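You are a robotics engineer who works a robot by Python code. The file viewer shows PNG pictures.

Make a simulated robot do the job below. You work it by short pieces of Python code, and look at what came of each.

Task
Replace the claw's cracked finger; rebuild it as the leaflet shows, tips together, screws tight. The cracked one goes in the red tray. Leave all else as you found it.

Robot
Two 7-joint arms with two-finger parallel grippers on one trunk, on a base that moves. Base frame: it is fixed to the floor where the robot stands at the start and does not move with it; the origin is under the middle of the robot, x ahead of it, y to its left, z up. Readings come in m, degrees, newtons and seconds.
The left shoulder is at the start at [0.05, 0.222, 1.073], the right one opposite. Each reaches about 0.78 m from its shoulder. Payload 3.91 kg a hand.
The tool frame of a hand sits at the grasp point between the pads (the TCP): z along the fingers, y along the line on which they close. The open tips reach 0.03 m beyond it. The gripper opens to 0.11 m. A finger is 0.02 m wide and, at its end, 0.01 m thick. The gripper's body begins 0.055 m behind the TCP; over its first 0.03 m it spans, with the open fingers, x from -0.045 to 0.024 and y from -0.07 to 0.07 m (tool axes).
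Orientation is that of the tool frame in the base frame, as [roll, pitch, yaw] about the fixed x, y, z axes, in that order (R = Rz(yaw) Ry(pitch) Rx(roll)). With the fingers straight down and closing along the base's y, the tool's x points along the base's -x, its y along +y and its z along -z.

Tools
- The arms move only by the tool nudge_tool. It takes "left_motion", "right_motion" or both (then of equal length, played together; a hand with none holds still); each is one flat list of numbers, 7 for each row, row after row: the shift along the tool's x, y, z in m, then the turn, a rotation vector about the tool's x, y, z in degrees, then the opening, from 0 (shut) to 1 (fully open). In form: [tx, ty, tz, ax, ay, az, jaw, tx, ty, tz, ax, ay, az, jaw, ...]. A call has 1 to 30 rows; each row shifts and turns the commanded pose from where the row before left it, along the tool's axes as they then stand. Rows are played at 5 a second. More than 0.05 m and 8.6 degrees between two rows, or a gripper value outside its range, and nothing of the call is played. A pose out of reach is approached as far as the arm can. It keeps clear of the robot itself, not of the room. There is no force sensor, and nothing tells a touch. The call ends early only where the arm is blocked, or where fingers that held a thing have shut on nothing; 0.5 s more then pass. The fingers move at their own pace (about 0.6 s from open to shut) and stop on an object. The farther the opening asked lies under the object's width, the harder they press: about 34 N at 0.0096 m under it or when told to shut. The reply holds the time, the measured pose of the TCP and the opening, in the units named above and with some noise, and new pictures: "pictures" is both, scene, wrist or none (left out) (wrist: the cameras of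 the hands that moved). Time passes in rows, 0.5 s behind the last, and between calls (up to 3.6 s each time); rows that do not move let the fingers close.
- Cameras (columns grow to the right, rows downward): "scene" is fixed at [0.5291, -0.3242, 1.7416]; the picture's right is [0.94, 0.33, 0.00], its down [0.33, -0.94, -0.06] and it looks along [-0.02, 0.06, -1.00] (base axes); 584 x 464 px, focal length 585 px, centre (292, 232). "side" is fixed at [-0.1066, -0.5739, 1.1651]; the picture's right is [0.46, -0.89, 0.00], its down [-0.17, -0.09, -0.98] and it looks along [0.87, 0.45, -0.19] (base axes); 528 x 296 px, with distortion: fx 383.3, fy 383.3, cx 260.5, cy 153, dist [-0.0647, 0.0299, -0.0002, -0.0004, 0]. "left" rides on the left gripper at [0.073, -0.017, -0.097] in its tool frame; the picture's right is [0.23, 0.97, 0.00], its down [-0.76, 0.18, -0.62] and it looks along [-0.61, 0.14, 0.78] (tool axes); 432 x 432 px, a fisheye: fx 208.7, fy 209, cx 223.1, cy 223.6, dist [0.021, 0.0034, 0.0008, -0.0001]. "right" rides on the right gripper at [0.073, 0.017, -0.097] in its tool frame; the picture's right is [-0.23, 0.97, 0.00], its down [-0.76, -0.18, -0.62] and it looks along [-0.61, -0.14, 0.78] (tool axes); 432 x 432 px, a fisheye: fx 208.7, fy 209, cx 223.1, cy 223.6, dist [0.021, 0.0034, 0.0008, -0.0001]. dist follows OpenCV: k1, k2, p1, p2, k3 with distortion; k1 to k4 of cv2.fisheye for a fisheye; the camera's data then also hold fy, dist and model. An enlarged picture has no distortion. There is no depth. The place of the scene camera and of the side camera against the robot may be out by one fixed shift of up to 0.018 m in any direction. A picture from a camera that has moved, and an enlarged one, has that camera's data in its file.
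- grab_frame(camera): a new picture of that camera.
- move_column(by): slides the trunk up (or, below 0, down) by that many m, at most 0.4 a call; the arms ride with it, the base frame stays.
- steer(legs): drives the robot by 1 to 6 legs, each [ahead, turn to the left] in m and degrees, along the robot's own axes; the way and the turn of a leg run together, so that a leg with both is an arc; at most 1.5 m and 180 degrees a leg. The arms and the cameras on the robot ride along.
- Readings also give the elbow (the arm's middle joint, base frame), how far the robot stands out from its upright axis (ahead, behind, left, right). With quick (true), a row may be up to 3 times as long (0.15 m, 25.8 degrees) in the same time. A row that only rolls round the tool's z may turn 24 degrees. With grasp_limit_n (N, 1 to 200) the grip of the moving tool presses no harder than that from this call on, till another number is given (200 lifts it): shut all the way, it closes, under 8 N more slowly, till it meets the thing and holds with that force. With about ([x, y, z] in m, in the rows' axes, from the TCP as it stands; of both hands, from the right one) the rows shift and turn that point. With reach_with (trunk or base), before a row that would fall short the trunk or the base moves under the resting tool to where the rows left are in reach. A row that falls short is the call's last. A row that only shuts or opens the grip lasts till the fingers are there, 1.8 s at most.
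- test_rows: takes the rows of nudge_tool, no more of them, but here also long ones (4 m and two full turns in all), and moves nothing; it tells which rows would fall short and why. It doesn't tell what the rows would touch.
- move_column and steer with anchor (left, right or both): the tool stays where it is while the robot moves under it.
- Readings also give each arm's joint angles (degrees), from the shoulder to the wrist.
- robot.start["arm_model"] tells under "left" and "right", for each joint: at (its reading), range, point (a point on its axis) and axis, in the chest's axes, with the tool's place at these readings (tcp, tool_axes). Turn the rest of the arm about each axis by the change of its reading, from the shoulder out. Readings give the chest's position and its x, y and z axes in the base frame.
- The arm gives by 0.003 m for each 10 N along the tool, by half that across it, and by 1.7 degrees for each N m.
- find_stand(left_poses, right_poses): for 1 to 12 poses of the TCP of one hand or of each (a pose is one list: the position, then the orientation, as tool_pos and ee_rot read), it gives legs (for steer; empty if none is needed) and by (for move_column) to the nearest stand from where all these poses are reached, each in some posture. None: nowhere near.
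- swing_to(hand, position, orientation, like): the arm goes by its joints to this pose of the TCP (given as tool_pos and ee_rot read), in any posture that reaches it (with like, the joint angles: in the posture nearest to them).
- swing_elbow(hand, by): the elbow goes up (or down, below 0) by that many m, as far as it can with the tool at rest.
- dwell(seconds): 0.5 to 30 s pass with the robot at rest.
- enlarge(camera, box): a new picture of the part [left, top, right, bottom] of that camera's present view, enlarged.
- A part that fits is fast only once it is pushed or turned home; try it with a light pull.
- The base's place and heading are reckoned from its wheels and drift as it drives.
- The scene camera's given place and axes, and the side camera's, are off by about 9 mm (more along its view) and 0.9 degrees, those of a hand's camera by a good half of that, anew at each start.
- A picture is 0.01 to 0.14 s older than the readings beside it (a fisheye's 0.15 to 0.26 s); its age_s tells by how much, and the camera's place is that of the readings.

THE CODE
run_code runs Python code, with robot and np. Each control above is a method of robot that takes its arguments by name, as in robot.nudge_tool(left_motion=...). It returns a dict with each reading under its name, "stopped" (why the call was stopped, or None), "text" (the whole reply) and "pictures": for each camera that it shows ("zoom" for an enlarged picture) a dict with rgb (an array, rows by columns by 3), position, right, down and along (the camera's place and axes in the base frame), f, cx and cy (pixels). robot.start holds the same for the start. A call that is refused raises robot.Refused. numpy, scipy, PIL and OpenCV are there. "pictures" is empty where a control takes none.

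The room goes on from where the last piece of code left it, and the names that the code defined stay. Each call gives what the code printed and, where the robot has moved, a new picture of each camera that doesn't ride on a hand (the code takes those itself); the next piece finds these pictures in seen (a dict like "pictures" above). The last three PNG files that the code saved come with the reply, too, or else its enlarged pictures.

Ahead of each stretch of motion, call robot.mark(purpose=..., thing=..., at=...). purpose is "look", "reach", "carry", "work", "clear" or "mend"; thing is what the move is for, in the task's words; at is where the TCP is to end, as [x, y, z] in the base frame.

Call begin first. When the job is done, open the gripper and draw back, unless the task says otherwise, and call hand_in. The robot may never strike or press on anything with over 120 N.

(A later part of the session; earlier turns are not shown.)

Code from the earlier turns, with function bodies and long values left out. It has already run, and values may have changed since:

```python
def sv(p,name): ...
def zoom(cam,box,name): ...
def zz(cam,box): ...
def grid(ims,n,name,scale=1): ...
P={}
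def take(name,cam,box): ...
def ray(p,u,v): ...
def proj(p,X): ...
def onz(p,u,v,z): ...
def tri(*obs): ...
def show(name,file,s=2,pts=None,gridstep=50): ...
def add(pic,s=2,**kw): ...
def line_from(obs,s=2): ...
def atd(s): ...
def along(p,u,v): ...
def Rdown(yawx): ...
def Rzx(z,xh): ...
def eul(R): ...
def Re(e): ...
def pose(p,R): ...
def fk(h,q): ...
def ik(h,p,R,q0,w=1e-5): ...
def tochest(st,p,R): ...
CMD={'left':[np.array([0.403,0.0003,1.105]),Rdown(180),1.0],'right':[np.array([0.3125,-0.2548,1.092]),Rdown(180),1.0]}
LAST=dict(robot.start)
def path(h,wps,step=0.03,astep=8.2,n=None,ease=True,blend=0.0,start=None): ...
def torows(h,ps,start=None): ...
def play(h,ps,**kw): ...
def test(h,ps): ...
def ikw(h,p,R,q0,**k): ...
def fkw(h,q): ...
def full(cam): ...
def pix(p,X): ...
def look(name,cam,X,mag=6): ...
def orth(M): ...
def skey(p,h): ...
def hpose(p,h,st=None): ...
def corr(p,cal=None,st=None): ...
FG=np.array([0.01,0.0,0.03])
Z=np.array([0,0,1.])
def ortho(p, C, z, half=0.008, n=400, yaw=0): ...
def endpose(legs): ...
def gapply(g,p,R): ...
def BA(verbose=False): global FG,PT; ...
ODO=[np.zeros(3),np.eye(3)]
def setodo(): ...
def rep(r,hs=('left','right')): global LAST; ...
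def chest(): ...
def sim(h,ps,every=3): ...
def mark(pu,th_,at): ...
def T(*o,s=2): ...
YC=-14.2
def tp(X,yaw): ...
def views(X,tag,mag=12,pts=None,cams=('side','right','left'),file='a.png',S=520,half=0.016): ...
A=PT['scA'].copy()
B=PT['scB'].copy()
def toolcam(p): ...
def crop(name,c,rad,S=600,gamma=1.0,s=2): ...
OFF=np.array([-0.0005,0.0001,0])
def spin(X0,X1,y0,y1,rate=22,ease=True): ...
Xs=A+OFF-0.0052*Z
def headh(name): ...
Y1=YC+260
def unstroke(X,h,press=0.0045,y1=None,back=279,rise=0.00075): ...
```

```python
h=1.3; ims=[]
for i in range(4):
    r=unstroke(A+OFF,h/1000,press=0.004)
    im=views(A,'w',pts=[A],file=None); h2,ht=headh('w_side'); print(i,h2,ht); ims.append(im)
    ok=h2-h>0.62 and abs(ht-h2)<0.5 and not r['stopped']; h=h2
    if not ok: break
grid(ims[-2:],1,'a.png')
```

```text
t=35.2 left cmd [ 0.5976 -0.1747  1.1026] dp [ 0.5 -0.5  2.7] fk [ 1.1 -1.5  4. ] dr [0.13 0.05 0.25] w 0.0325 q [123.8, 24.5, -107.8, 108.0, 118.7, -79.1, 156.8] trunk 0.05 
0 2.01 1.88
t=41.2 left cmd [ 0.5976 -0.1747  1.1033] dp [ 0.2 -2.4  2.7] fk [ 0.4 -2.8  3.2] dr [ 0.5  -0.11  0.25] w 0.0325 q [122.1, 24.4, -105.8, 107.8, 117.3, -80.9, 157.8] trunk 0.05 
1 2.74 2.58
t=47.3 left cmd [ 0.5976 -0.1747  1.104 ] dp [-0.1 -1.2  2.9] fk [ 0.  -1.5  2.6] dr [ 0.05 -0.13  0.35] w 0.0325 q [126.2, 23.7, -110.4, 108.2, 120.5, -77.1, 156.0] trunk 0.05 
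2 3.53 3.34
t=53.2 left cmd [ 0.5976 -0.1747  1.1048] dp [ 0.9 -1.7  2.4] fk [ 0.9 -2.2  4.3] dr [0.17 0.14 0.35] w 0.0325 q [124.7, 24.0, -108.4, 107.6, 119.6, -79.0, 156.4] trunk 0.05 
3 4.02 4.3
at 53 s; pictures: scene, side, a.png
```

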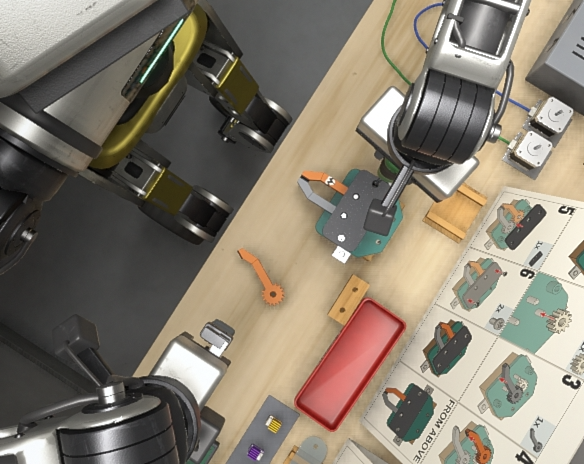

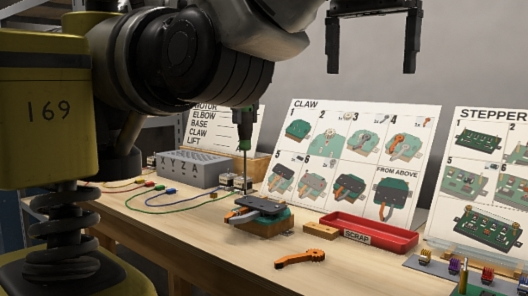

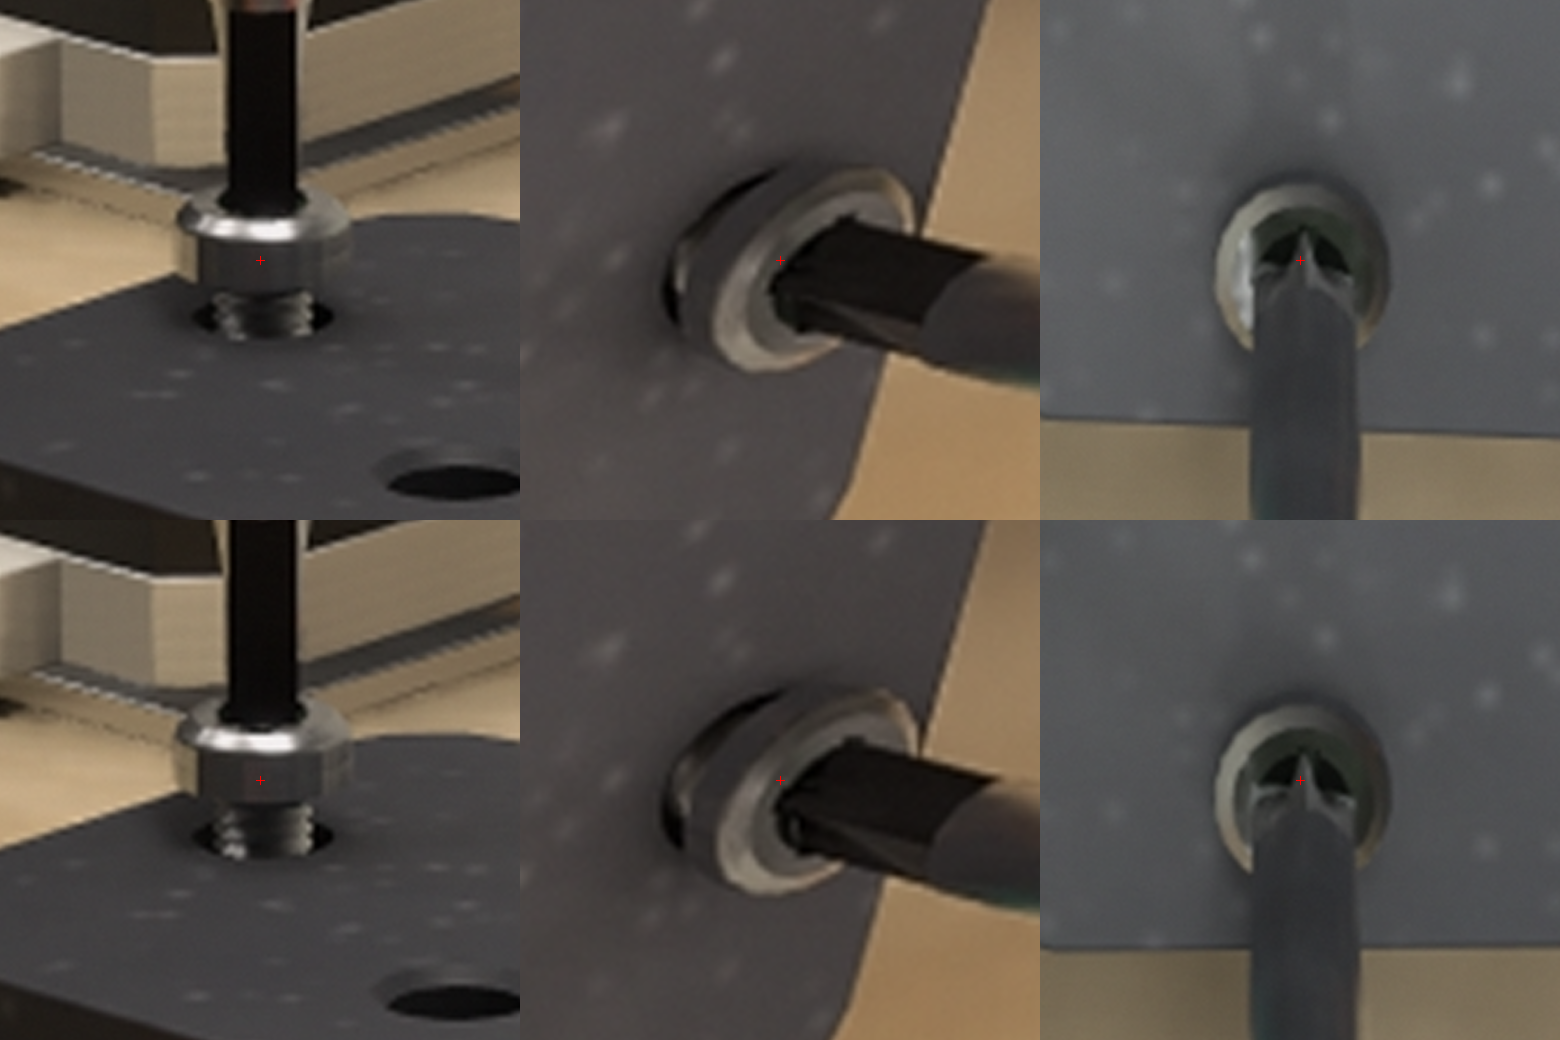

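```python
mark('carry','first screw',tp(A+0.015*Z,Y1)[0])
r=play('left',path('left',[tp(A+OFF+0.015*Z,Y1)],n=5))
im=views(A+0.008*Z,'v10',pts=[A],half=0.022)
```

```text
t=54.5 left cmd [ 0.5976 -0.1747  1.1195] dp [ 0.5 -1.9  3.2] fk [ 1.5 -2.1  4.2] dr [-0.09  0.04  0.25] w 0.0325 q [125.7, 24.4, -107.1, 106.6, 120.9, -80.7, 155.6] trunk 0.05
at 55 s; pictures: scene, side, a.png
```

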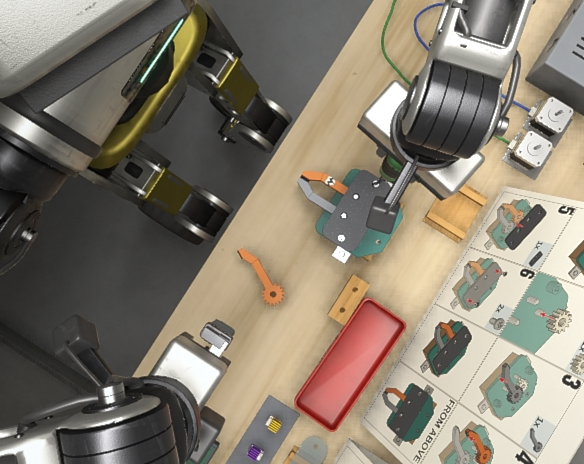

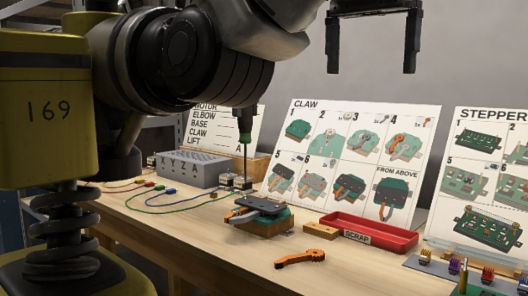

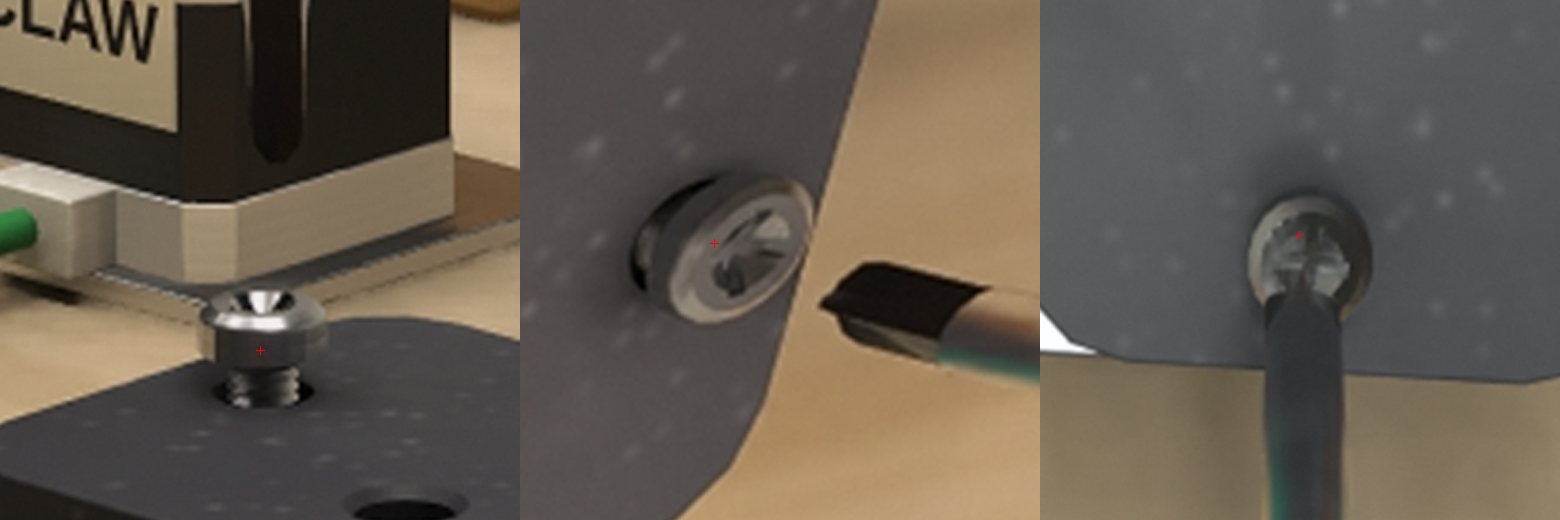

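```python
mark('reach','second screw',tp(B-0.003*Z,YC)[0])
ps=spin(A+OFF+0.015*Z,B+OFF+0.010*Z,Y1,YC-3,rate=23)+[tp(B+OFF+0.005*Z,YC-3),tp(B+OFF+0.002*Z,YC-3)]
r=play('left',ps)
im=views(B,'v11',pts=[B,B+0.002*Z],half=0.02)
```

```text
Traceback (most recent call last):
  File "code35", line 4, in <module>
    r=play('left',ps)
  File "code15", line 36, in play
    ch=ps[i:i+30]; r=robot.nudge_tool(**{h+'_motion':sum(torows(h,ch),[])},**kw); CMD[h]=list(ch[-1]); rep(r,(h,))
                     ~~~~~~~~~~~~~~~~^^^^^^^^^^^^^^^^^^^^^^^^^^^^^^^^^^^^^^^^^^^
Refused: row 1 steps farther than a row can; nothing moved
at 55 s; pictures: scene, side
```

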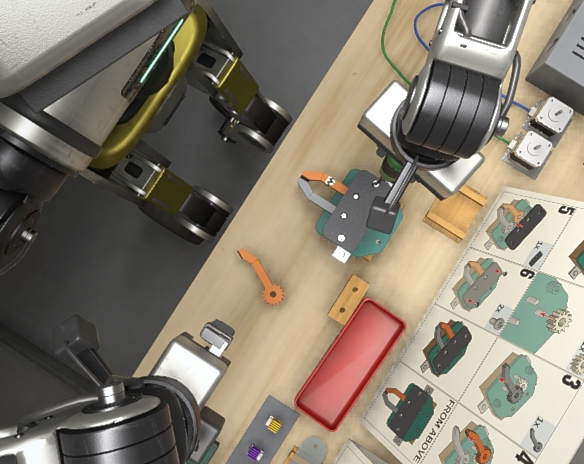

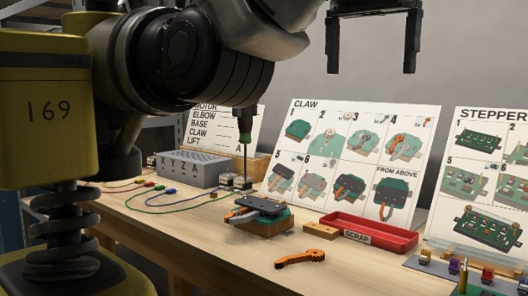

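```python
ps=spin(A+OFF+0.015*Z,B+OFF+0.010*Z,Y1,YC-3,rate=20)+[tp(B+OFF+0.005*Z,YC-3),tp(B+OFF+0.002*Z,YC-3)]
r=play('left',ps,quick=True)
im=views(B,'v11',pts=[B,B+0.002*Z],half=0.02)
```

```text
t=58.2 left cmd [ 0.5721 -0.264   1.1065] dp [ 1.2 -2.8  2.2] fk [ 1.4 -3.7  3.9] dr [-0.18 -0.26  0.45] w 0.0325 q [100.1, 8.0, -80.5, 94.6, 100.8, -99.9, -93.6] trunk 0.05
at 58 s; pictures: scene, side, a.png
```

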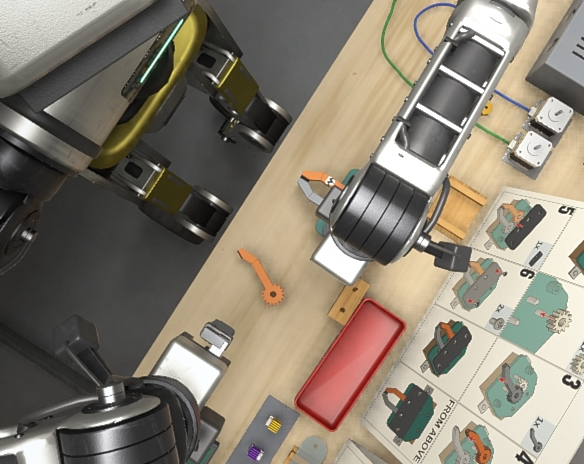

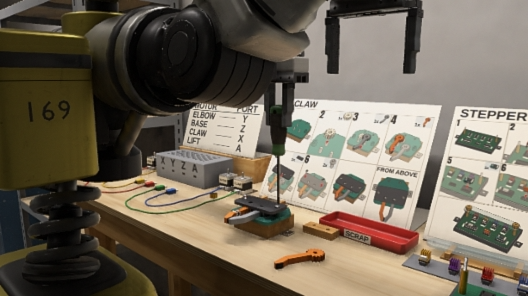

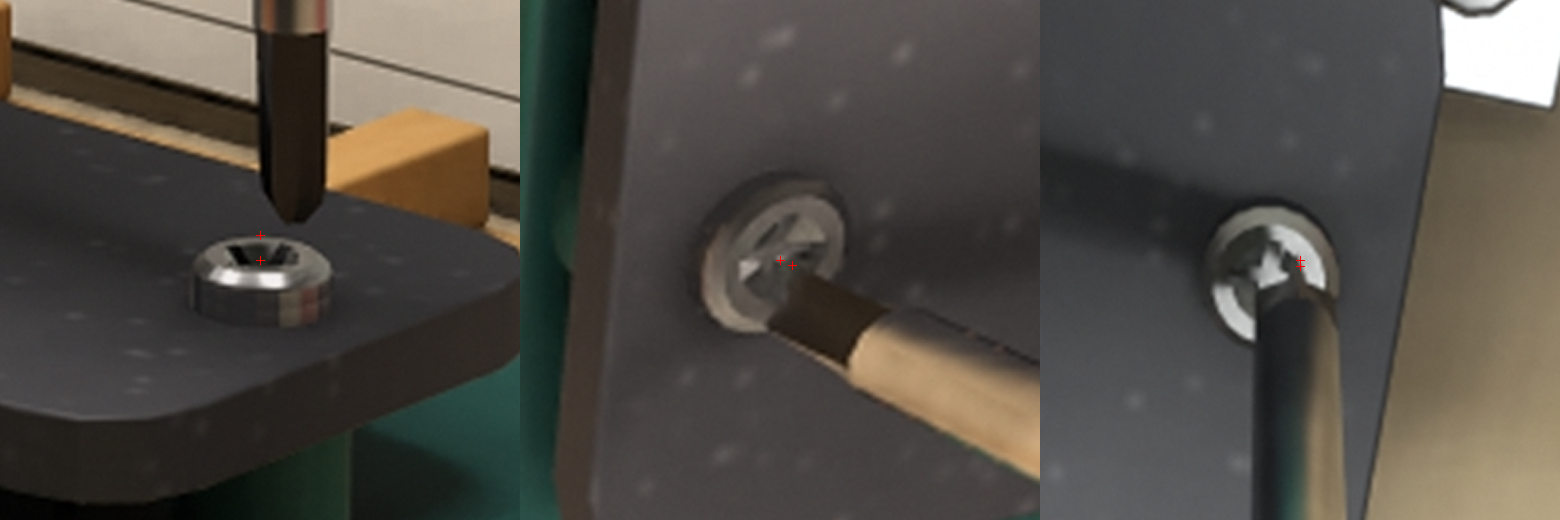

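```python
X,e=T(('v11_side',291,26),('v11_right',886,355),s=1); print('side+right',(X-B)*1000,e)
Y=onz(corr('v11_left'),1272,277,B[2]-0.001); print('left cam',(B-Y)*1000+OFF*1000)
```

```text
side+right [ 2.3312 -1.2393 18.3557] [0.08, 0.08]
left cam [ 0.8082 -2.1723  1.    ]
at 58 s; pictures: none, as the robot has not moved
```

```python
OFFB=np.array([-0.0023,0.0018,-0.0012])
mark('work','second screw',tp(B-0.003*Z,YC)[0])
Xb=B+OFFB
ps=[tp(Xb+0.0015*Z,YC-3),tp(Xb-0.002*Z,YC-3),tp(Xb-0.005*Z,YC-2),tp(Xb-0.0056*Z,YC+1)]+spin(Xb-0.0056*Z,Xb-0.0045*Z,YC+1,Y1,rate=20)
views(B,'b0',file=None,cams=('side',)); print(headh('b0_side'))
r=play('left',ps)
im=views(B,'v12',pts=[B,B+0.0125*Z]); print(headh('v12_side'))
```

```text
(np.float64(0.07), np.float64(0.1))
t=62.2 left cmd [ 0.5731 -0.2624  1.0988] dp [ 1.3 -1.5  4.7] fk [ 2.2 -3.   6. ] dr [ 0.18 -0.08  0.05] w 0.0325 q [120.7, 7.5, -104.2, 94.9, 120.1, -79.3, 161.3] trunk 0.05 
(np.float64(0.74), np.float64(-6.4))
at 62 s; pictures: scene, side, a.png
```

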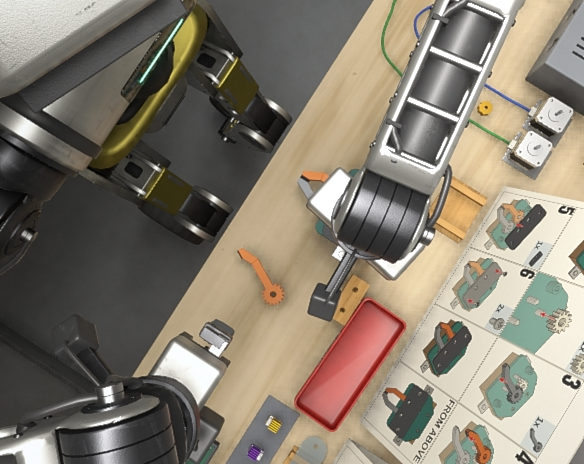

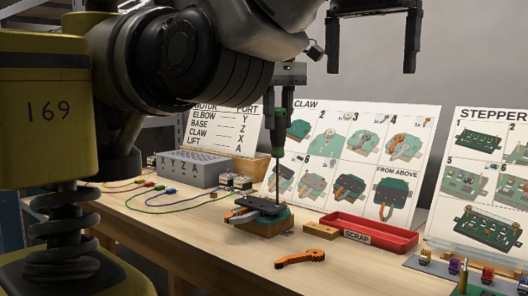

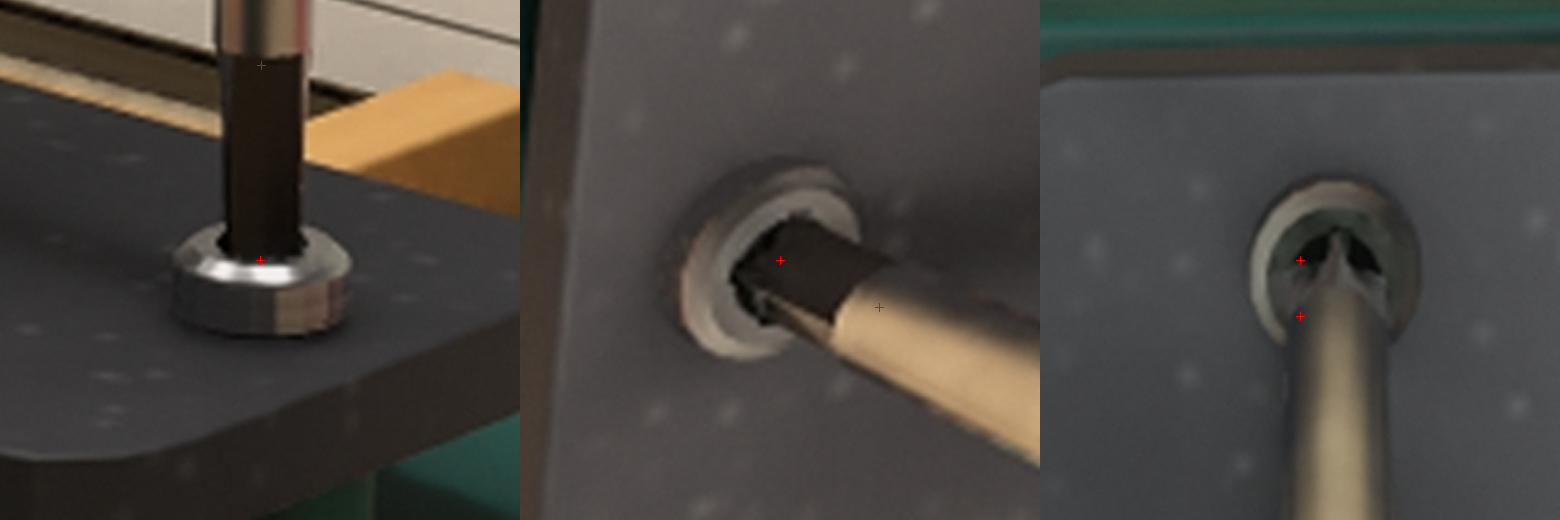

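```python
def headh(name):
    im=P[name]['rgb'].astype(float); g=im.min(2)[:,222:290].mean(1); y=np.arange(len(g)); m=(g>0.85*g[100:].max())&(y>100); y0=np.argmax(np.where(y>100,g,0)); m&=abs(y-y0)<15
    blk=im.max(2)[:,245:280].mean(1)<62; run=np.convolve(blk,np.ones(25),'valid')==25
    return round(float(284.5-(y[m]*g[m]).sum()/g[m].sum())/15.7,2), round(float(67.5-np.argmax(run))/15.7,2)
print(headh('v12_side'))
h=0.72; ims=[]
for i in range(5):
    r=unstroke(Xb,h/1000,press=0.0045)
    im=views(B,'w',pts=[B],file=None); h2,ht=headh('w_side'); print(i,h2,ht); ims.append(im)
    ok=h2-h>0.62 and not r['stopped']; h=h2
    if not ok: break
grid(ims[-2:],1,'a.png')
```

```text
(0.74, 0.73)
t=68.1 left cmd [ 0.5731 -0.2624  1.1003] dp [ 1.9 -2.9  4.5] fk [ 1.6 -3.3  5.3] dr [ 0.14 -0.17  0.75] w 0.0325 q [119.2, 7.9, -102.3, 95.1, 118.3, -80.7, 162.9] trunk 0.05 
0 1.5 1.56
t=74.4 left cmd [ 0.5731 -0.2624  1.1011] dp [ 1.8 -2.9  3.7] fk [ 0.9 -3.6  4.6] dr [ 0.06 -0.36  0.85] w 0.0325 q [123.9, 6.5, -107.4, 95.0, 123.3, -76.6, 160.6] trunk 0.05 
1 2.29 2.26
t=80.3 left cmd [ 0.5731 -0.2624  1.1019] dp [ 1.5 -2.8  3. ] fk [ 1.6 -3.8  5.3] dr [ 0.19 -0.3   0.95] w 0.0323 q [121.9, 7.1, -105.0, 94.8, 121.1, -78.7, 161.8] trunk 0.05 
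2 2.96 2.96
t=86.3 left cmd [ 0.5731 -0.2624  1.1025] dp [ 3.1 -3.3  5.4] fk [ 2.  -4.   5.5] dr [ 0.27 -0.12  0.65] w 0.0323 q [120.4, 7.4, -103.3, 94.5, 119.7, -80.3, 162.3] trunk 0.05 
3 3.73 3.79
t=92.2 left cmd [ 0.5731 -0.2624  1.1033] dp [ 2.9 -3.7  4.9] fk [ 1.5 -4.   4.8] dr [0.22 0.01 0.65] w 0.0323 q [125.3, 6.0, -108.7, 94.5, 125.1, -75.9, 159.4] trunk 0.05 
4 3.89 3.92
at 92 s; pictures: scene, side, a.png
```

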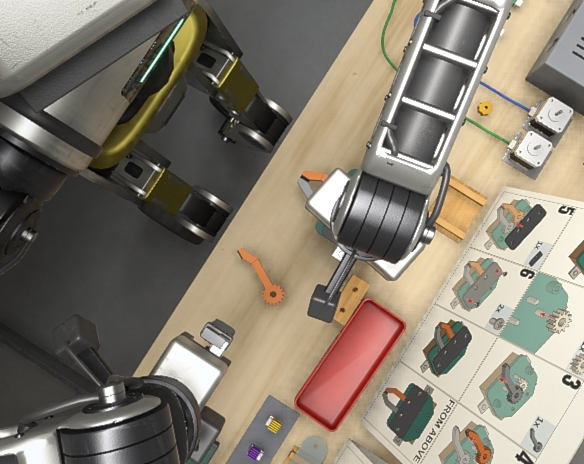

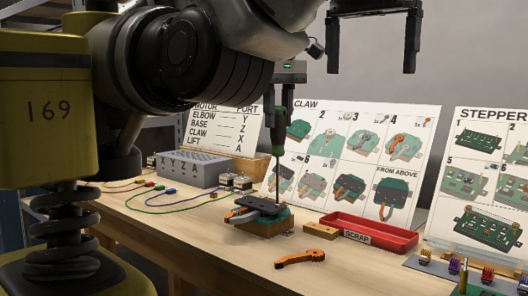

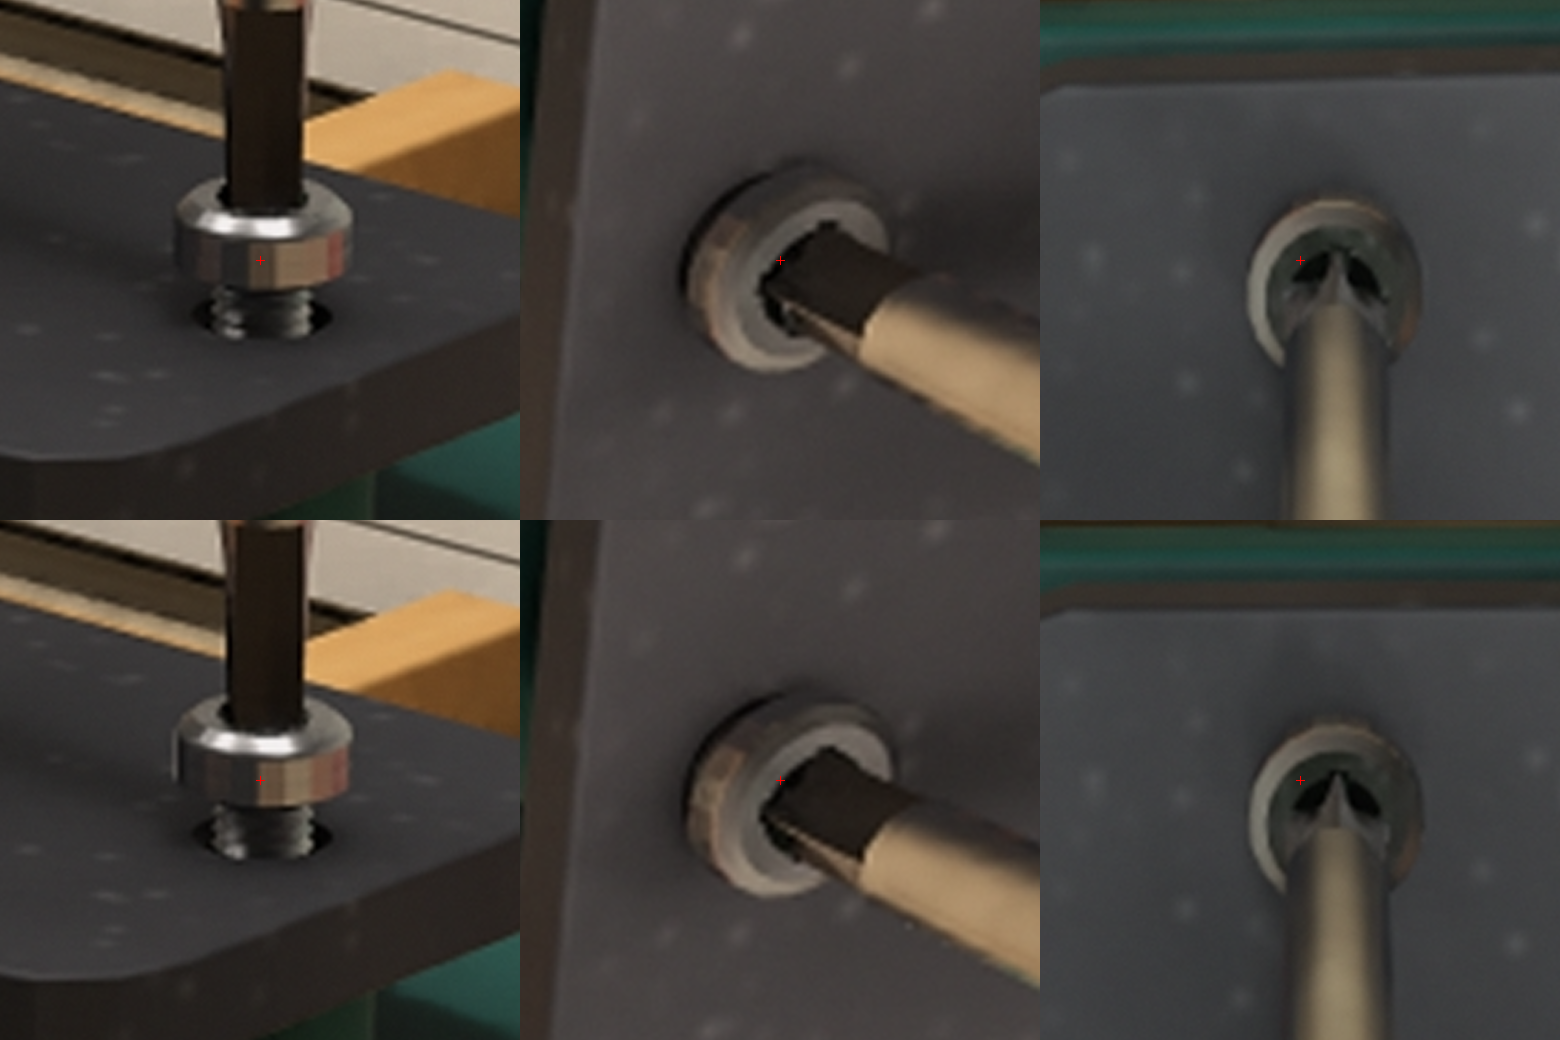

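```python
th=np.radians(YC); U=np.array([np.cos(th),np.sin(th),0]); V=np.array([-U[1],U[0],0])
C=(A+B)/2; ZP=PT['hA'][2]; C[2]=ZP
def uv_(X): return np.round(np.array([(X-C)@U,(X-C)@V,X[2]])*1000,1)
for n,(u,v) in dict(f1=(633,75),f2=(313,580),b1=(941,262),b2=(617,775),l1=(722,55),l2=(920,177),r1=(332,672),r2=(530,794)).items(): print(n,uv_(onz(corr('s_claw'),u/2,v/2,ZP)))
for n,(u,v) in dict(pin1=(852,423),pin2=(830,460),oo=(543,213),oi=(508,273),gi=(433,389),go=(396,450)).items(): print(n,uv_(onz(corr('s_claw'),u/2,v/2,0.9)))
for n in ('scA','scB','hA','hB','oeo','oei','gei','geo','oto','gto','wA','rAfp','rAbp','rBfm','rBbm'): print(n,uv_(PT[n]))
# plate thickness from the side view
q=corr('d_claw'); X=onz(q,665/2,253/2,ZP); print('thick',(290-253)/2/np.linalg.norm(proj(q,X-0.001*Z)-proj(q,X)))
X=PT['geo']; print('finger thick',(386-324)/2/np.linalg.norm(proj(q,X-0.001*Z)-proj(q,X)))
REST=np.mean([PT[k] for k in('rAbp','rAbm','rAfp','rAfm','rBbp','rBbm','rBfp','rBfm')],0); print('rest',REST,uv_(REST))
# leaflet plane
s0=dict(robot.start['pictures']['side']); print('leaflet foot',uv_(onz(corr('s_rest'),915/2,253/2,0.853)))
print(uv_(T(('s_rest',915,306),('d4',1018,588*1))[0]) if 0 else '')
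o,dd=ray(corr('d4'),1210/3,40/3); f0=onz(corr('s_rest'),915/2,253/2,0.853); o,dd=ray(corr('d4'),1190/3,0); print('leaflet edge up',uv_(o+dd*((f0-o)@V)/(dd@V)))
PARK=tp(np.array([0.58,0.06,0.955]),YC+180)
Rp=Rdown(YC+90)
seq=[(C+0.07*Z,Rp,0.65),(C+0.025*Z,Rp,0.65),(C+0.06*Z,Rp,.65),(REST+0.1*Z,Rp,.65),(REST+0.03*Z,Rp,.65),(REST+0.1*Z,Rp,.65),(PT['hA']-0.033*U+0.05*Z,Rdown(YC),.3),(PT['hA']-0.033*U+0.01*Z,Rdown(YC),.3),(np.array([.64,-.42,.96]),Rdown(YC-60),.3),(np.array([.64,-.42,.885]),Rdown(YC-90),.3),(np.array([.48,-.35,.93]),Rdown(-42),.3),(np.array([.48,-.35,.88]),Rdown(-42),.3)]
print(test('right',seq)); print(test('left',[PARK]))
```

```text
f1 [-30.1  46.6 908.3]
f2 [-30.  -46.9 908.3]
b1 [ 25.9  47.3 908.3]
b2 [ 25.9 -47.2 908.3]
l1 [-20.   56.6 908.3]
l2 [ 16.1  56.9 908.3]
r1 [-19.9 -57.4 908.3]
r2 [ 16.1 -56.9 908.3]
pin1 [ 28.1  19.9 900. ]
pin2 [ 28.3  13.1 900. ]
oo [-30.4  22.  900. ]
oi [-30.  11. 900.]
gi [-30.2 -10.8 900. ]
go [-29.9 -22.  900. ]
scA [  0.   46.1 911.9]
scB [ -0.  -46.1 911.9]
hA [-14.2  16.3 908.3]
hB [-14.2 -16.4 908.3]
oeo [-72.   22.  899.9]
oei [-69.9  10.3 899.9]
gei [-70.1 -10.7 900. ]
geo [-72.  -22.3 900. ]
oto [-97.8   9.5 899.7]
gto [-98.   -9.5 899.9]
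wA [ 49.9  20.  889.1]
rAfp [ 92.6 124.3 861.7]
rAbp [158.4 124.2 861.8]
rBfm [ 92.9  55.  862. ]
rBbm [158.2  54.8 862. ]
thick 6.635487887670792
finger thick 11.003340333958539
rest [ 0.7289 -0.1647  0.8619] [125.5  89.6 861.9]
leaflet foot [170.3 159.8 853. ]

leaflet edge up [246.9 159.8 987.1]
right hand would fall short: row 1, 2, 3, 4, 5, 6, 7, 8, 9, 10, 11, 12 (row 1: the arm would meet the other arm; short by 0.194 m and 49.0 degrees; another posture of the arm reaches the last pose; with reach_with the robot looks for a place from which the rows are in reach)
every row is in reach
at 92 s; pictures: scene, side
```

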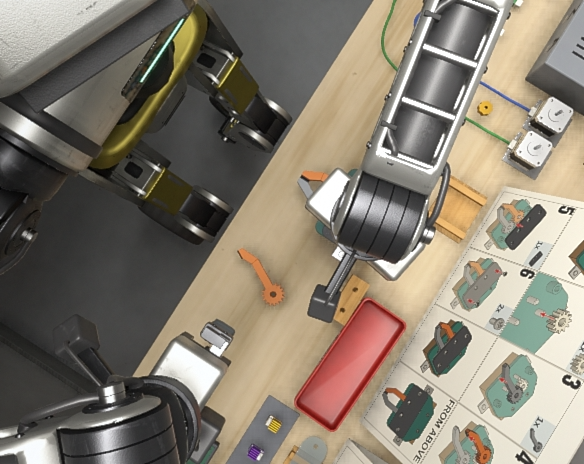

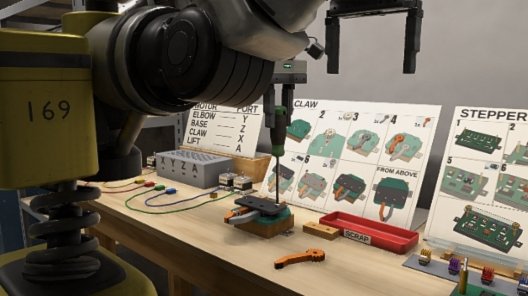

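```python
def pad(h,ps,n,front=0):
    ps=[tuple(CMD[h])]*front+list(ps); return ps+[ps[-1]]*(n-len(ps))
def both(pl,pr,fl=0,fr=0):
    n=max(len(pl)+fl,len(pr)+fr); return pad('left',pl,n,fl),pad('right',pr,n,fr)
def test2(pl,pr): return robot.test_rows(left_motion=sum(torows('left',pl),[]),right_motion=sum(torows('right',pr),[]))['text']
def play2(pl,pr,**kw):
    r=robot.nudge_tool(left_motion=sum(torows('left',pl),[]),right_motion=sum(torows('right',pr),[]),**kw); CMD['left']=list(pl[-1]); CMD['right']=list(pr[-1]); rep(r)
    if r['stopped']: print(r['text'])
    return r
print(test2(*both([PARK],seq,fr=1)))
PC=C-0.00205*U
pl=[tp(Xb+0.006*Z,Y1-2),tp(Xb+0.018*Z,Y1-2)]; pl+=path('left',[tp(Xb+0.04*Z+0.03*V,Y1-10),PARK],step=0.035,blend=1,start=pl[-1])
pr=path('right',[(PC+0.11*Z,Rp,0.7),(PC+0.05*Z,Rp,0.65)],step=0.03,blend=1.5)
pl,pr=both(pl,pr,fr=3); print(len(pl),test2(pl,pr)); sim('right',pr)
```

```text
right hand would fall short: row 2, 3, 4, 5, 6, 7, 8, 9, 10, 11, 12, 13 (row 2: joint 1, 2 at its end (1 is at the shoulder); short by 0.133 m and 33.0 degrees; another posture of the arm reaches the last pose; with reach_with the robot looks for a place from which the rows are in reach)
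18 right hand would fall short: row 12, 13, 14, 15, 16, 17 (row 12: joint 1, 2 at its end (1 is at the shoulder); short by 0.027 m and 7.0 degrees; the last pose is in reach with the trunk moved by -0.35 m; with reach_with the robot looks for a place from which the rows are in reach)
0 [  -9.  129.   37.  118.  -45.   90. -135.] 0.0 tip [ 0.4618 -0.4621  1.1787] elbow [ 0.2046 -0.5923  1.3826]
3 [ -10.  131.   37.  119.  -45.   87. -130.] 0.0 tip [ 0.4675 -0.4509  1.1698] elbow [ 0.2122 -0.5859  1.3903]
6 [ -18.  146.   37.  122.  -41.   70. -103.] 0.0 tip [ 0.4982 -0.3897  1.1216] elbow [ 0.2666 -0.5394  1.4272]
9 [-49. 146.  65. 119. -60.  76. -57.] 0.0 tip [ 0.529  -0.3284  1.0735] elbow [ 0.369  -0.5607  1.3553]
12 [-65. 146.  75. 120. -73.  72. -26.] 0.0398 tip [ 0.5597 -0.2672  1.0253] elbow [ 0.4056 -0.5693  1.2956]
15 [-65. 146.  65. 123. -79.  55.  -8.] 0.087 tip [ 0.582  -0.2229  0.9672] elbow [ 0.4061 -0.5704  1.2925]
17 [-65. 146.  59. 124. -83.  49.  -7.] 0.1005 tip [ 0.5833 -0.2202  0.9283] elbow [ 0.4062 -0.5714  1.2905]
at 92 s; pictures: scene, side
```

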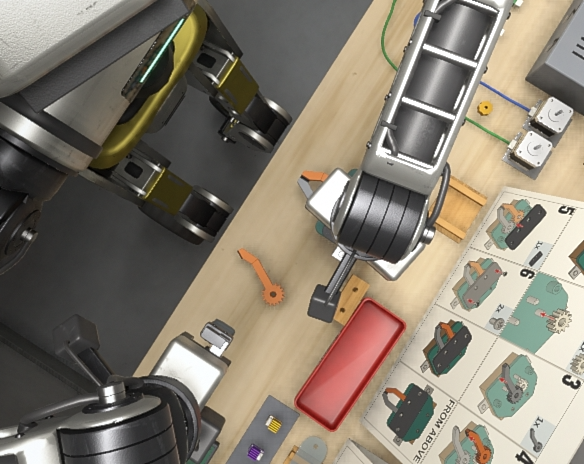

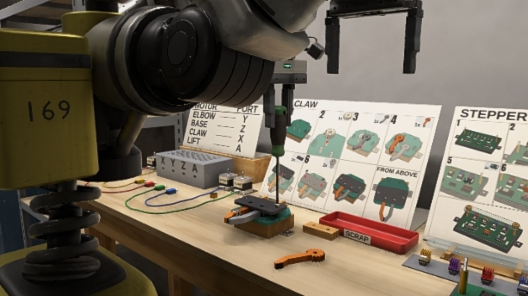

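```python
pl=[tp(Xb+0.006*Z,Y1-2),tp(Xb+0.018*Z,Y1-2)]; pl+=path('left',[tp(Xb+0.04*Z+0.03*V,Y1-10),PARK],step=0.035,blend=1,start=pl[-1])
mark('clear','screwdriver',PARK[0]); r=play('left',pl)
q0=np.array(LAST['right_joint angles'])
for zz_,sd_ in((0.09,[88,17,-90,103,-90,90,-3]),(0.09,[75,17,-80,103,-80,100,-3])):
    q1,e=ikw('right',PC+zz_*Z,Rp,sd_); print(q1,e)
    p0=CMD['right'][0];p1=PC+zz_*Z
    for s in np.linspace(0,1,11)[1:]:
        p,R,pts=fkw('right',q0+(q1-q0)*s); tip=p+.03*R[:,2]; dd=(p1-p0)/np.linalg.norm(p1-p0)
        print(round(s,1),'tip',uv_(tip),'off line',round(np.linalg.norm(np.cross(p-p0,dd)),3),'z',R[:,2],'elbow',pts[3])
look('l13','left',C,5); show(corr('l13'),'a.png',2,[PT[k] for k in('hA','hB','wA','wB')])
```

```text
t=95.1 left cmd [0.5815 0.0588 1.1476] dp [-0.9 -4.1  4.4] fk [-1.  -4.8  3.6] dr [-0.17  0.14  0.75] w 0.0323 q [127.7, 72.7, -97.0, 128.2, 117.4, -105.4, 60.0] trunk 0.05 
[ 89.136   14.4763 -89.7284 103.5227 -90.8021  90.2544  -1.6006] 1.0393090611743807e-07
0.1 tip [ -51.5 -313.7 1168.6] off line 0.043 z [ 0.0929  0.1156 -0.9889] elbow [ 0.1657 -0.6196  1.3359]
0.2 tip [ -44.5 -342.1 1140.9] off line 0.087 z [ 0.1614  0.2397 -0.9573] elbow [ 0.1469 -0.64    1.2793]
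0.3 tip [ -32.8 -344.  1103.3] off line 0.122 z [ 0.1962  0.3646 -0.9102] elbow [ 0.1508 -0.6531  1.2201]
0.4 tip [ -16.  -318.1 1065.4] off line 0.14 z [ 0.1885  0.4764 -0.8588] elbow [ 0.1768 -0.658   1.1662]
0.5 tip [   1.9 -268.7 1035. ] off line 0.139 z [ 0.1373  0.5567 -0.8193] elbow [ 0.2214 -0.6542  1.1248]
0.6 tip [  14.4 -204.1 1014.8] off line 0.118 z [ 0.0542  0.5857 -0.8087] elbow [ 0.2787 -0.6407  1.1009]
0.7 tip [  17.1 -135.2 1002.6] off line 0.085 z [-0.0351  0.5464 -0.8368] elbow [ 0.3411 -0.6174  1.0971]
0.8 tip [ 10.5 -73.1 993. ] off line 0.048 z [-0.095   0.43   -0.8978] elbow [ 0.4008 -0.5843  1.1128]
0.9 tip [  0.9 -26.5 981.4] off line 0.017 z [-0.0905  0.241  -0.9663] elbow [ 0.4507 -0.542   1.1446]
1.0 tip [ -2.   -0.  968.3] off line 0.0 z [-0.  0. -1.] elbow [ 0.4856 -0.4919  1.1872]
[ 82.2449  14.0226 -82.5356 103.5215 -96.0632  97.1422  -2.0154] 4.943876368059265e-07
0.1 tip [ -52.  -315.2 1167.9] off line 0.045 z [ 0.0837  0.1044 -0.991 ] elbow [ 0.1673 -0.62    1.3357]
0.2 tip [ -46.3 -346.  1139. ] off line 0.089 z [ 0.142   0.2182 -0.9655] elbow [ 0.1489 -0.6405  1.2792]
0.3 tip [ -36.5 -351.1 1099.7] off line 0.127 z [ 0.169   0.3346 -0.9271] elbow [ 0.1517 -0.6533  1.2197]
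0.4 tip [ -21.4 -329.1 1059.2] off line 0.149 z [ 0.1581  0.4397 -0.8841] elbow [ 0.1757 -0.6578  1.1646]
0.5 tip [  -4.2 -283.6 1025.5] off line 0.152 z [ 0.1087  0.5157 -0.8499] elbow [ 0.2178 -0.6532  1.1204]
0.6 tip [   9.5 -222.1 1002.5] off line 0.135 z [ 0.0314  0.5432 -0.839 ] elbow [ 0.2728 -0.639   1.0922]
0.7 tip [  15.2 -154.2  989.3] off line 0.103 z [-0.0503  0.5062 -0.8609] elbow [ 0.3339 -0.6151  1.0827]
0.8 tip [ 12.  -89.9 981.7] off line 0.064 z [-0.1034  0.3972 -0.9119] elbow [ 0.3938 -0.5816  1.092 ]
0.9 tip [  3.8 -37.1 975.2] off line 0.027 z [-0.094   0.2215 -0.9706] elbow [ 0.4457 -0.5393  1.1174]
1.0 tip [ -2.1  -0.  968.3] off line 0.0 z [-0.  0. -1.] elbow [ 0.4843 -0.4893  1.1545]
at 95 s; pictures: scene, side, a.png
```

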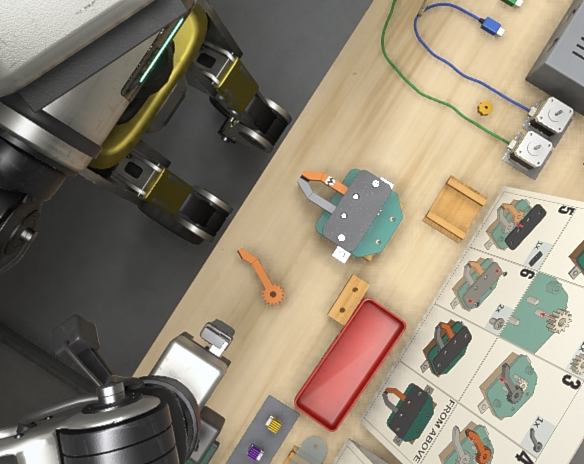

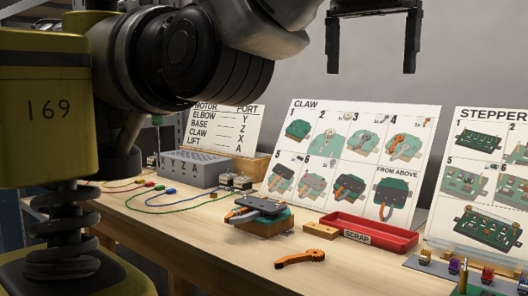

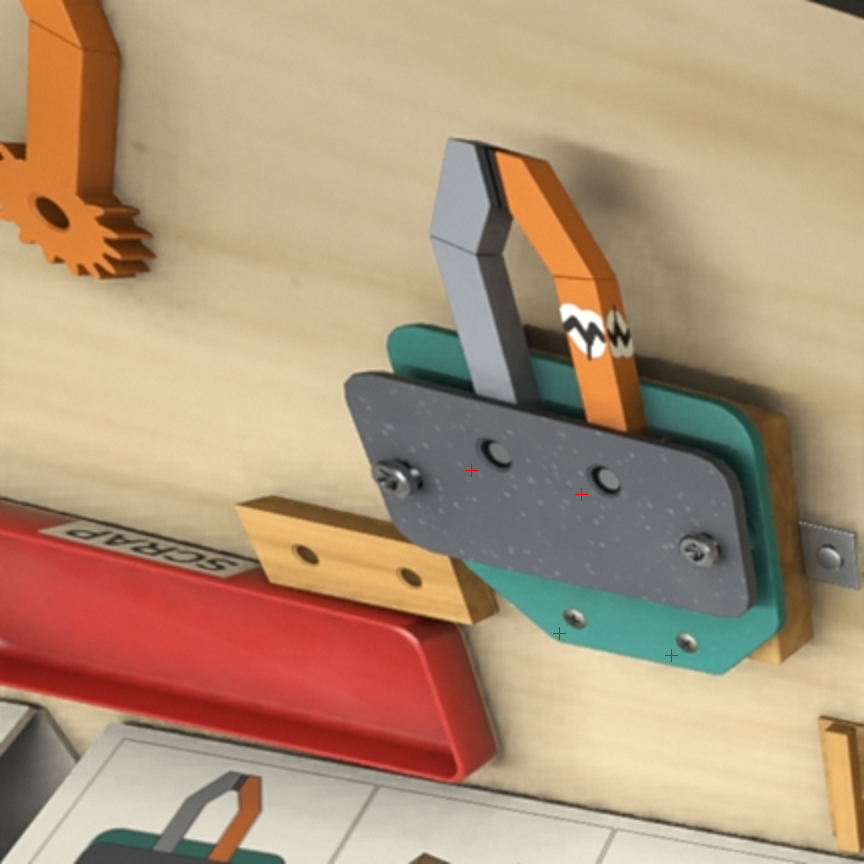

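```python
def swing(h,p,R,like):
    r=robot.swing_to(hand=h,position=[float(a) for a in ODO[1].T@(p-ODO[0])],orientation=eul(ODO[1].T@R),like=[float(a) for a in like]); CMD[h]=[np.array(p),R,CMD[h][2]]; rep(r); return r
mark('reach','top plate',PC+0.024*Z)
r=swing('right',PC+0.085*Z,Rp,[89,14.5,-90,103.5,-91,90,-2])
print(test('right',seq))
look('r14','right',C,2.2); show(corr('r14'),'a.png',2,[PT[k] for k in('hA','hB','wA','wB','oeo','oei','geo')]+[A+.004*Z,B+.004*Z])
t,R=CMD['right'][:2]; fc=lambda w:[CMD['right'][0]+CMD['right'][1]@np.array([sx*FG[0],sy*(w/2+FG[1]),FG[2]]) for sx in(1,-1) for sy in(1,-1)]
look('d14','side',C+0.03*Z,4.5); show(corr('d14'),'b.png',2,fc(.11))
```

```text
Traceback (most recent call last):
  File "code43", line 5, in <module>
    r=swing('right',PC+0.085*Z,Rp,[89,14.5,-90,103.5,-91,90,-2])
  File "code43", line 3, in swing
    r=robot.swing_to(hand=h,position=[float(a) for a in ODO[1].T@(p-ODO[0])],orientation=eul(ODO[1].T@R),like=[float(a) for a in like]); CMD[h]=[np.array(p),R,CMD[h][2]]; rep(r); return r
Refused: it found no way there; nothing moved
at 95 s; pictures: scene, side
```

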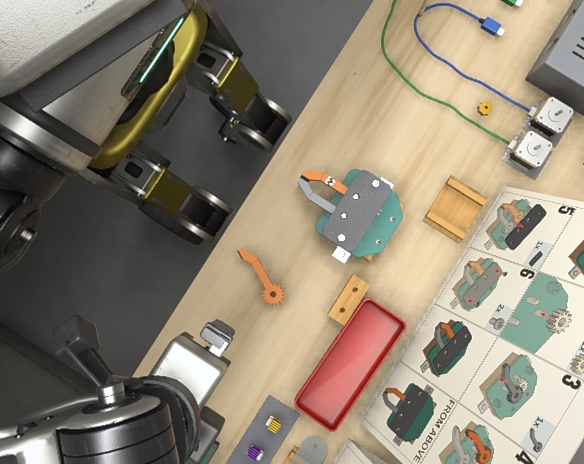

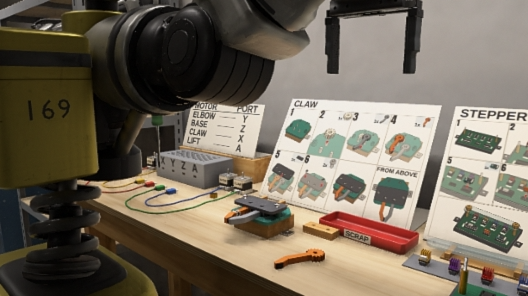

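```python
done=False
for dv,dz,yw in((-0.04,0.10,YC+95),(-0.09,0.12,YC+105),(-0.15,0.15,YC+120),(-0.22,0.19,YC+140)):
    for sd_ in([89,25,-90,110,-91,90,-10],[72,25,-72,110,-100,105,-10]):
        p=PC+dv*V+dz*Z; q1,e=ikw('right',p,Rdown(yw),sd_)
        lo=min((lambda f:(f[0]+.03*f[1][:,2])[2])(fkw('right',q0+(q1-q0)*s)) for s in np.linspace(0,1,21)); print(dv,np.round(q1),round(lo,3))
        if lo<0.965: continue
        try: r=swing('right',p,Rdown(yw),q1); done=True; break
        except robot.Refused as ex: print(ex)
    if done: break
if done: print(test('right',seq))
```

```text
-0.04 [ 90.  22. -89. 109. -89.  91.  -9.] 0.978
it found no way there; nothing moved
-0.04 [  75.   20.  -72.  109. -100.  106.  -10.] 0.978
it found no way there; nothing moved
-0.09 [ 92.  32. -87. 115. -87.  93. -23.] 0.998
t=99.2 left cmd [0.5815 0.0588 1.1476] dp [-0.8 -4.4  4.4] fk [-0.9 -5.1  4. ] dr [-0.07  0.12  0.85] w 0.0323 q [129.0, 72.5, -98.4, 128.1, 117.6, -105.1, 60.0] trunk 0.05 
t=99.2 right cmd [ 0.5612 -0.3075  1.0283] dp [0.9 1.5 0.5] fk [ 0.7 -1.   0.6] dr [0.1  0.   0.15] w 0.11 q [91.8, 32.0, -86.6, 114.4, -86.8, 93.3, -23.2] trunk 0.05 
every row is in reach
at 99 s; pictures: scene, side
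```

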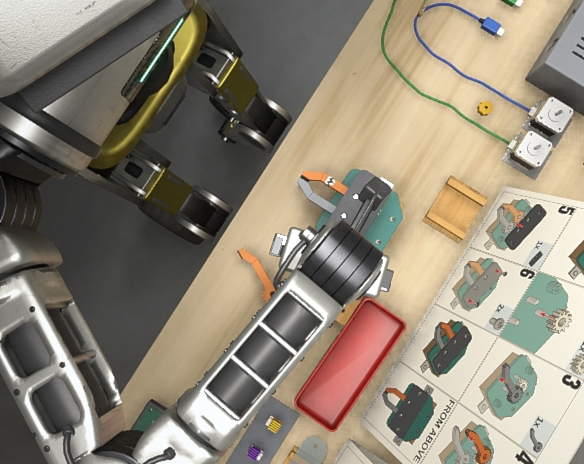

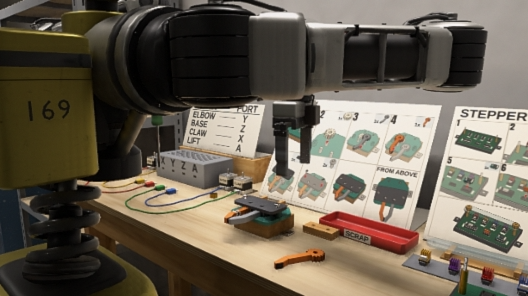

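```python
r=play('right',path('right',[(PC+0.07*Z,Rp,0.62),(PC+0.04*Z,Rp,0.6)],step=0.022,blend=1.2))
fc=lambda w:[CMD['right'][0]+CMD['right'][1]@np.array([sx*FG[0],sy*(w/2+FG[1]),FG[2]]) for sx in(1,-1) for sy in(1,-1)]
look('r14','right',C+0.01*V,2.2); show(corr('r14'),'a.png',2,[PT[k] for k in('hA','hB','wA','wB','oeo','oei','geo')]+[A+.004*Z,B+.004*Z]+fc(.066))
look('d14','side',C+0.005*Z,6); show(corr('d14'),'b.png',2,fc(.066))
```

```text
t=101.3 right cmd [ 0.5833 -0.2202  0.9483] dp [-0.7  0.6  1.3] fk [-0.1 -0.4  5.4] dr [-0.17  0.15  0.15] w 0.0652 q [85.8, 14.2, -94.6, 102.7, -95.2, 85.6, -1.8] trunk 0.05
at 101 s; pictures: scene, side, a.png, b.png
```

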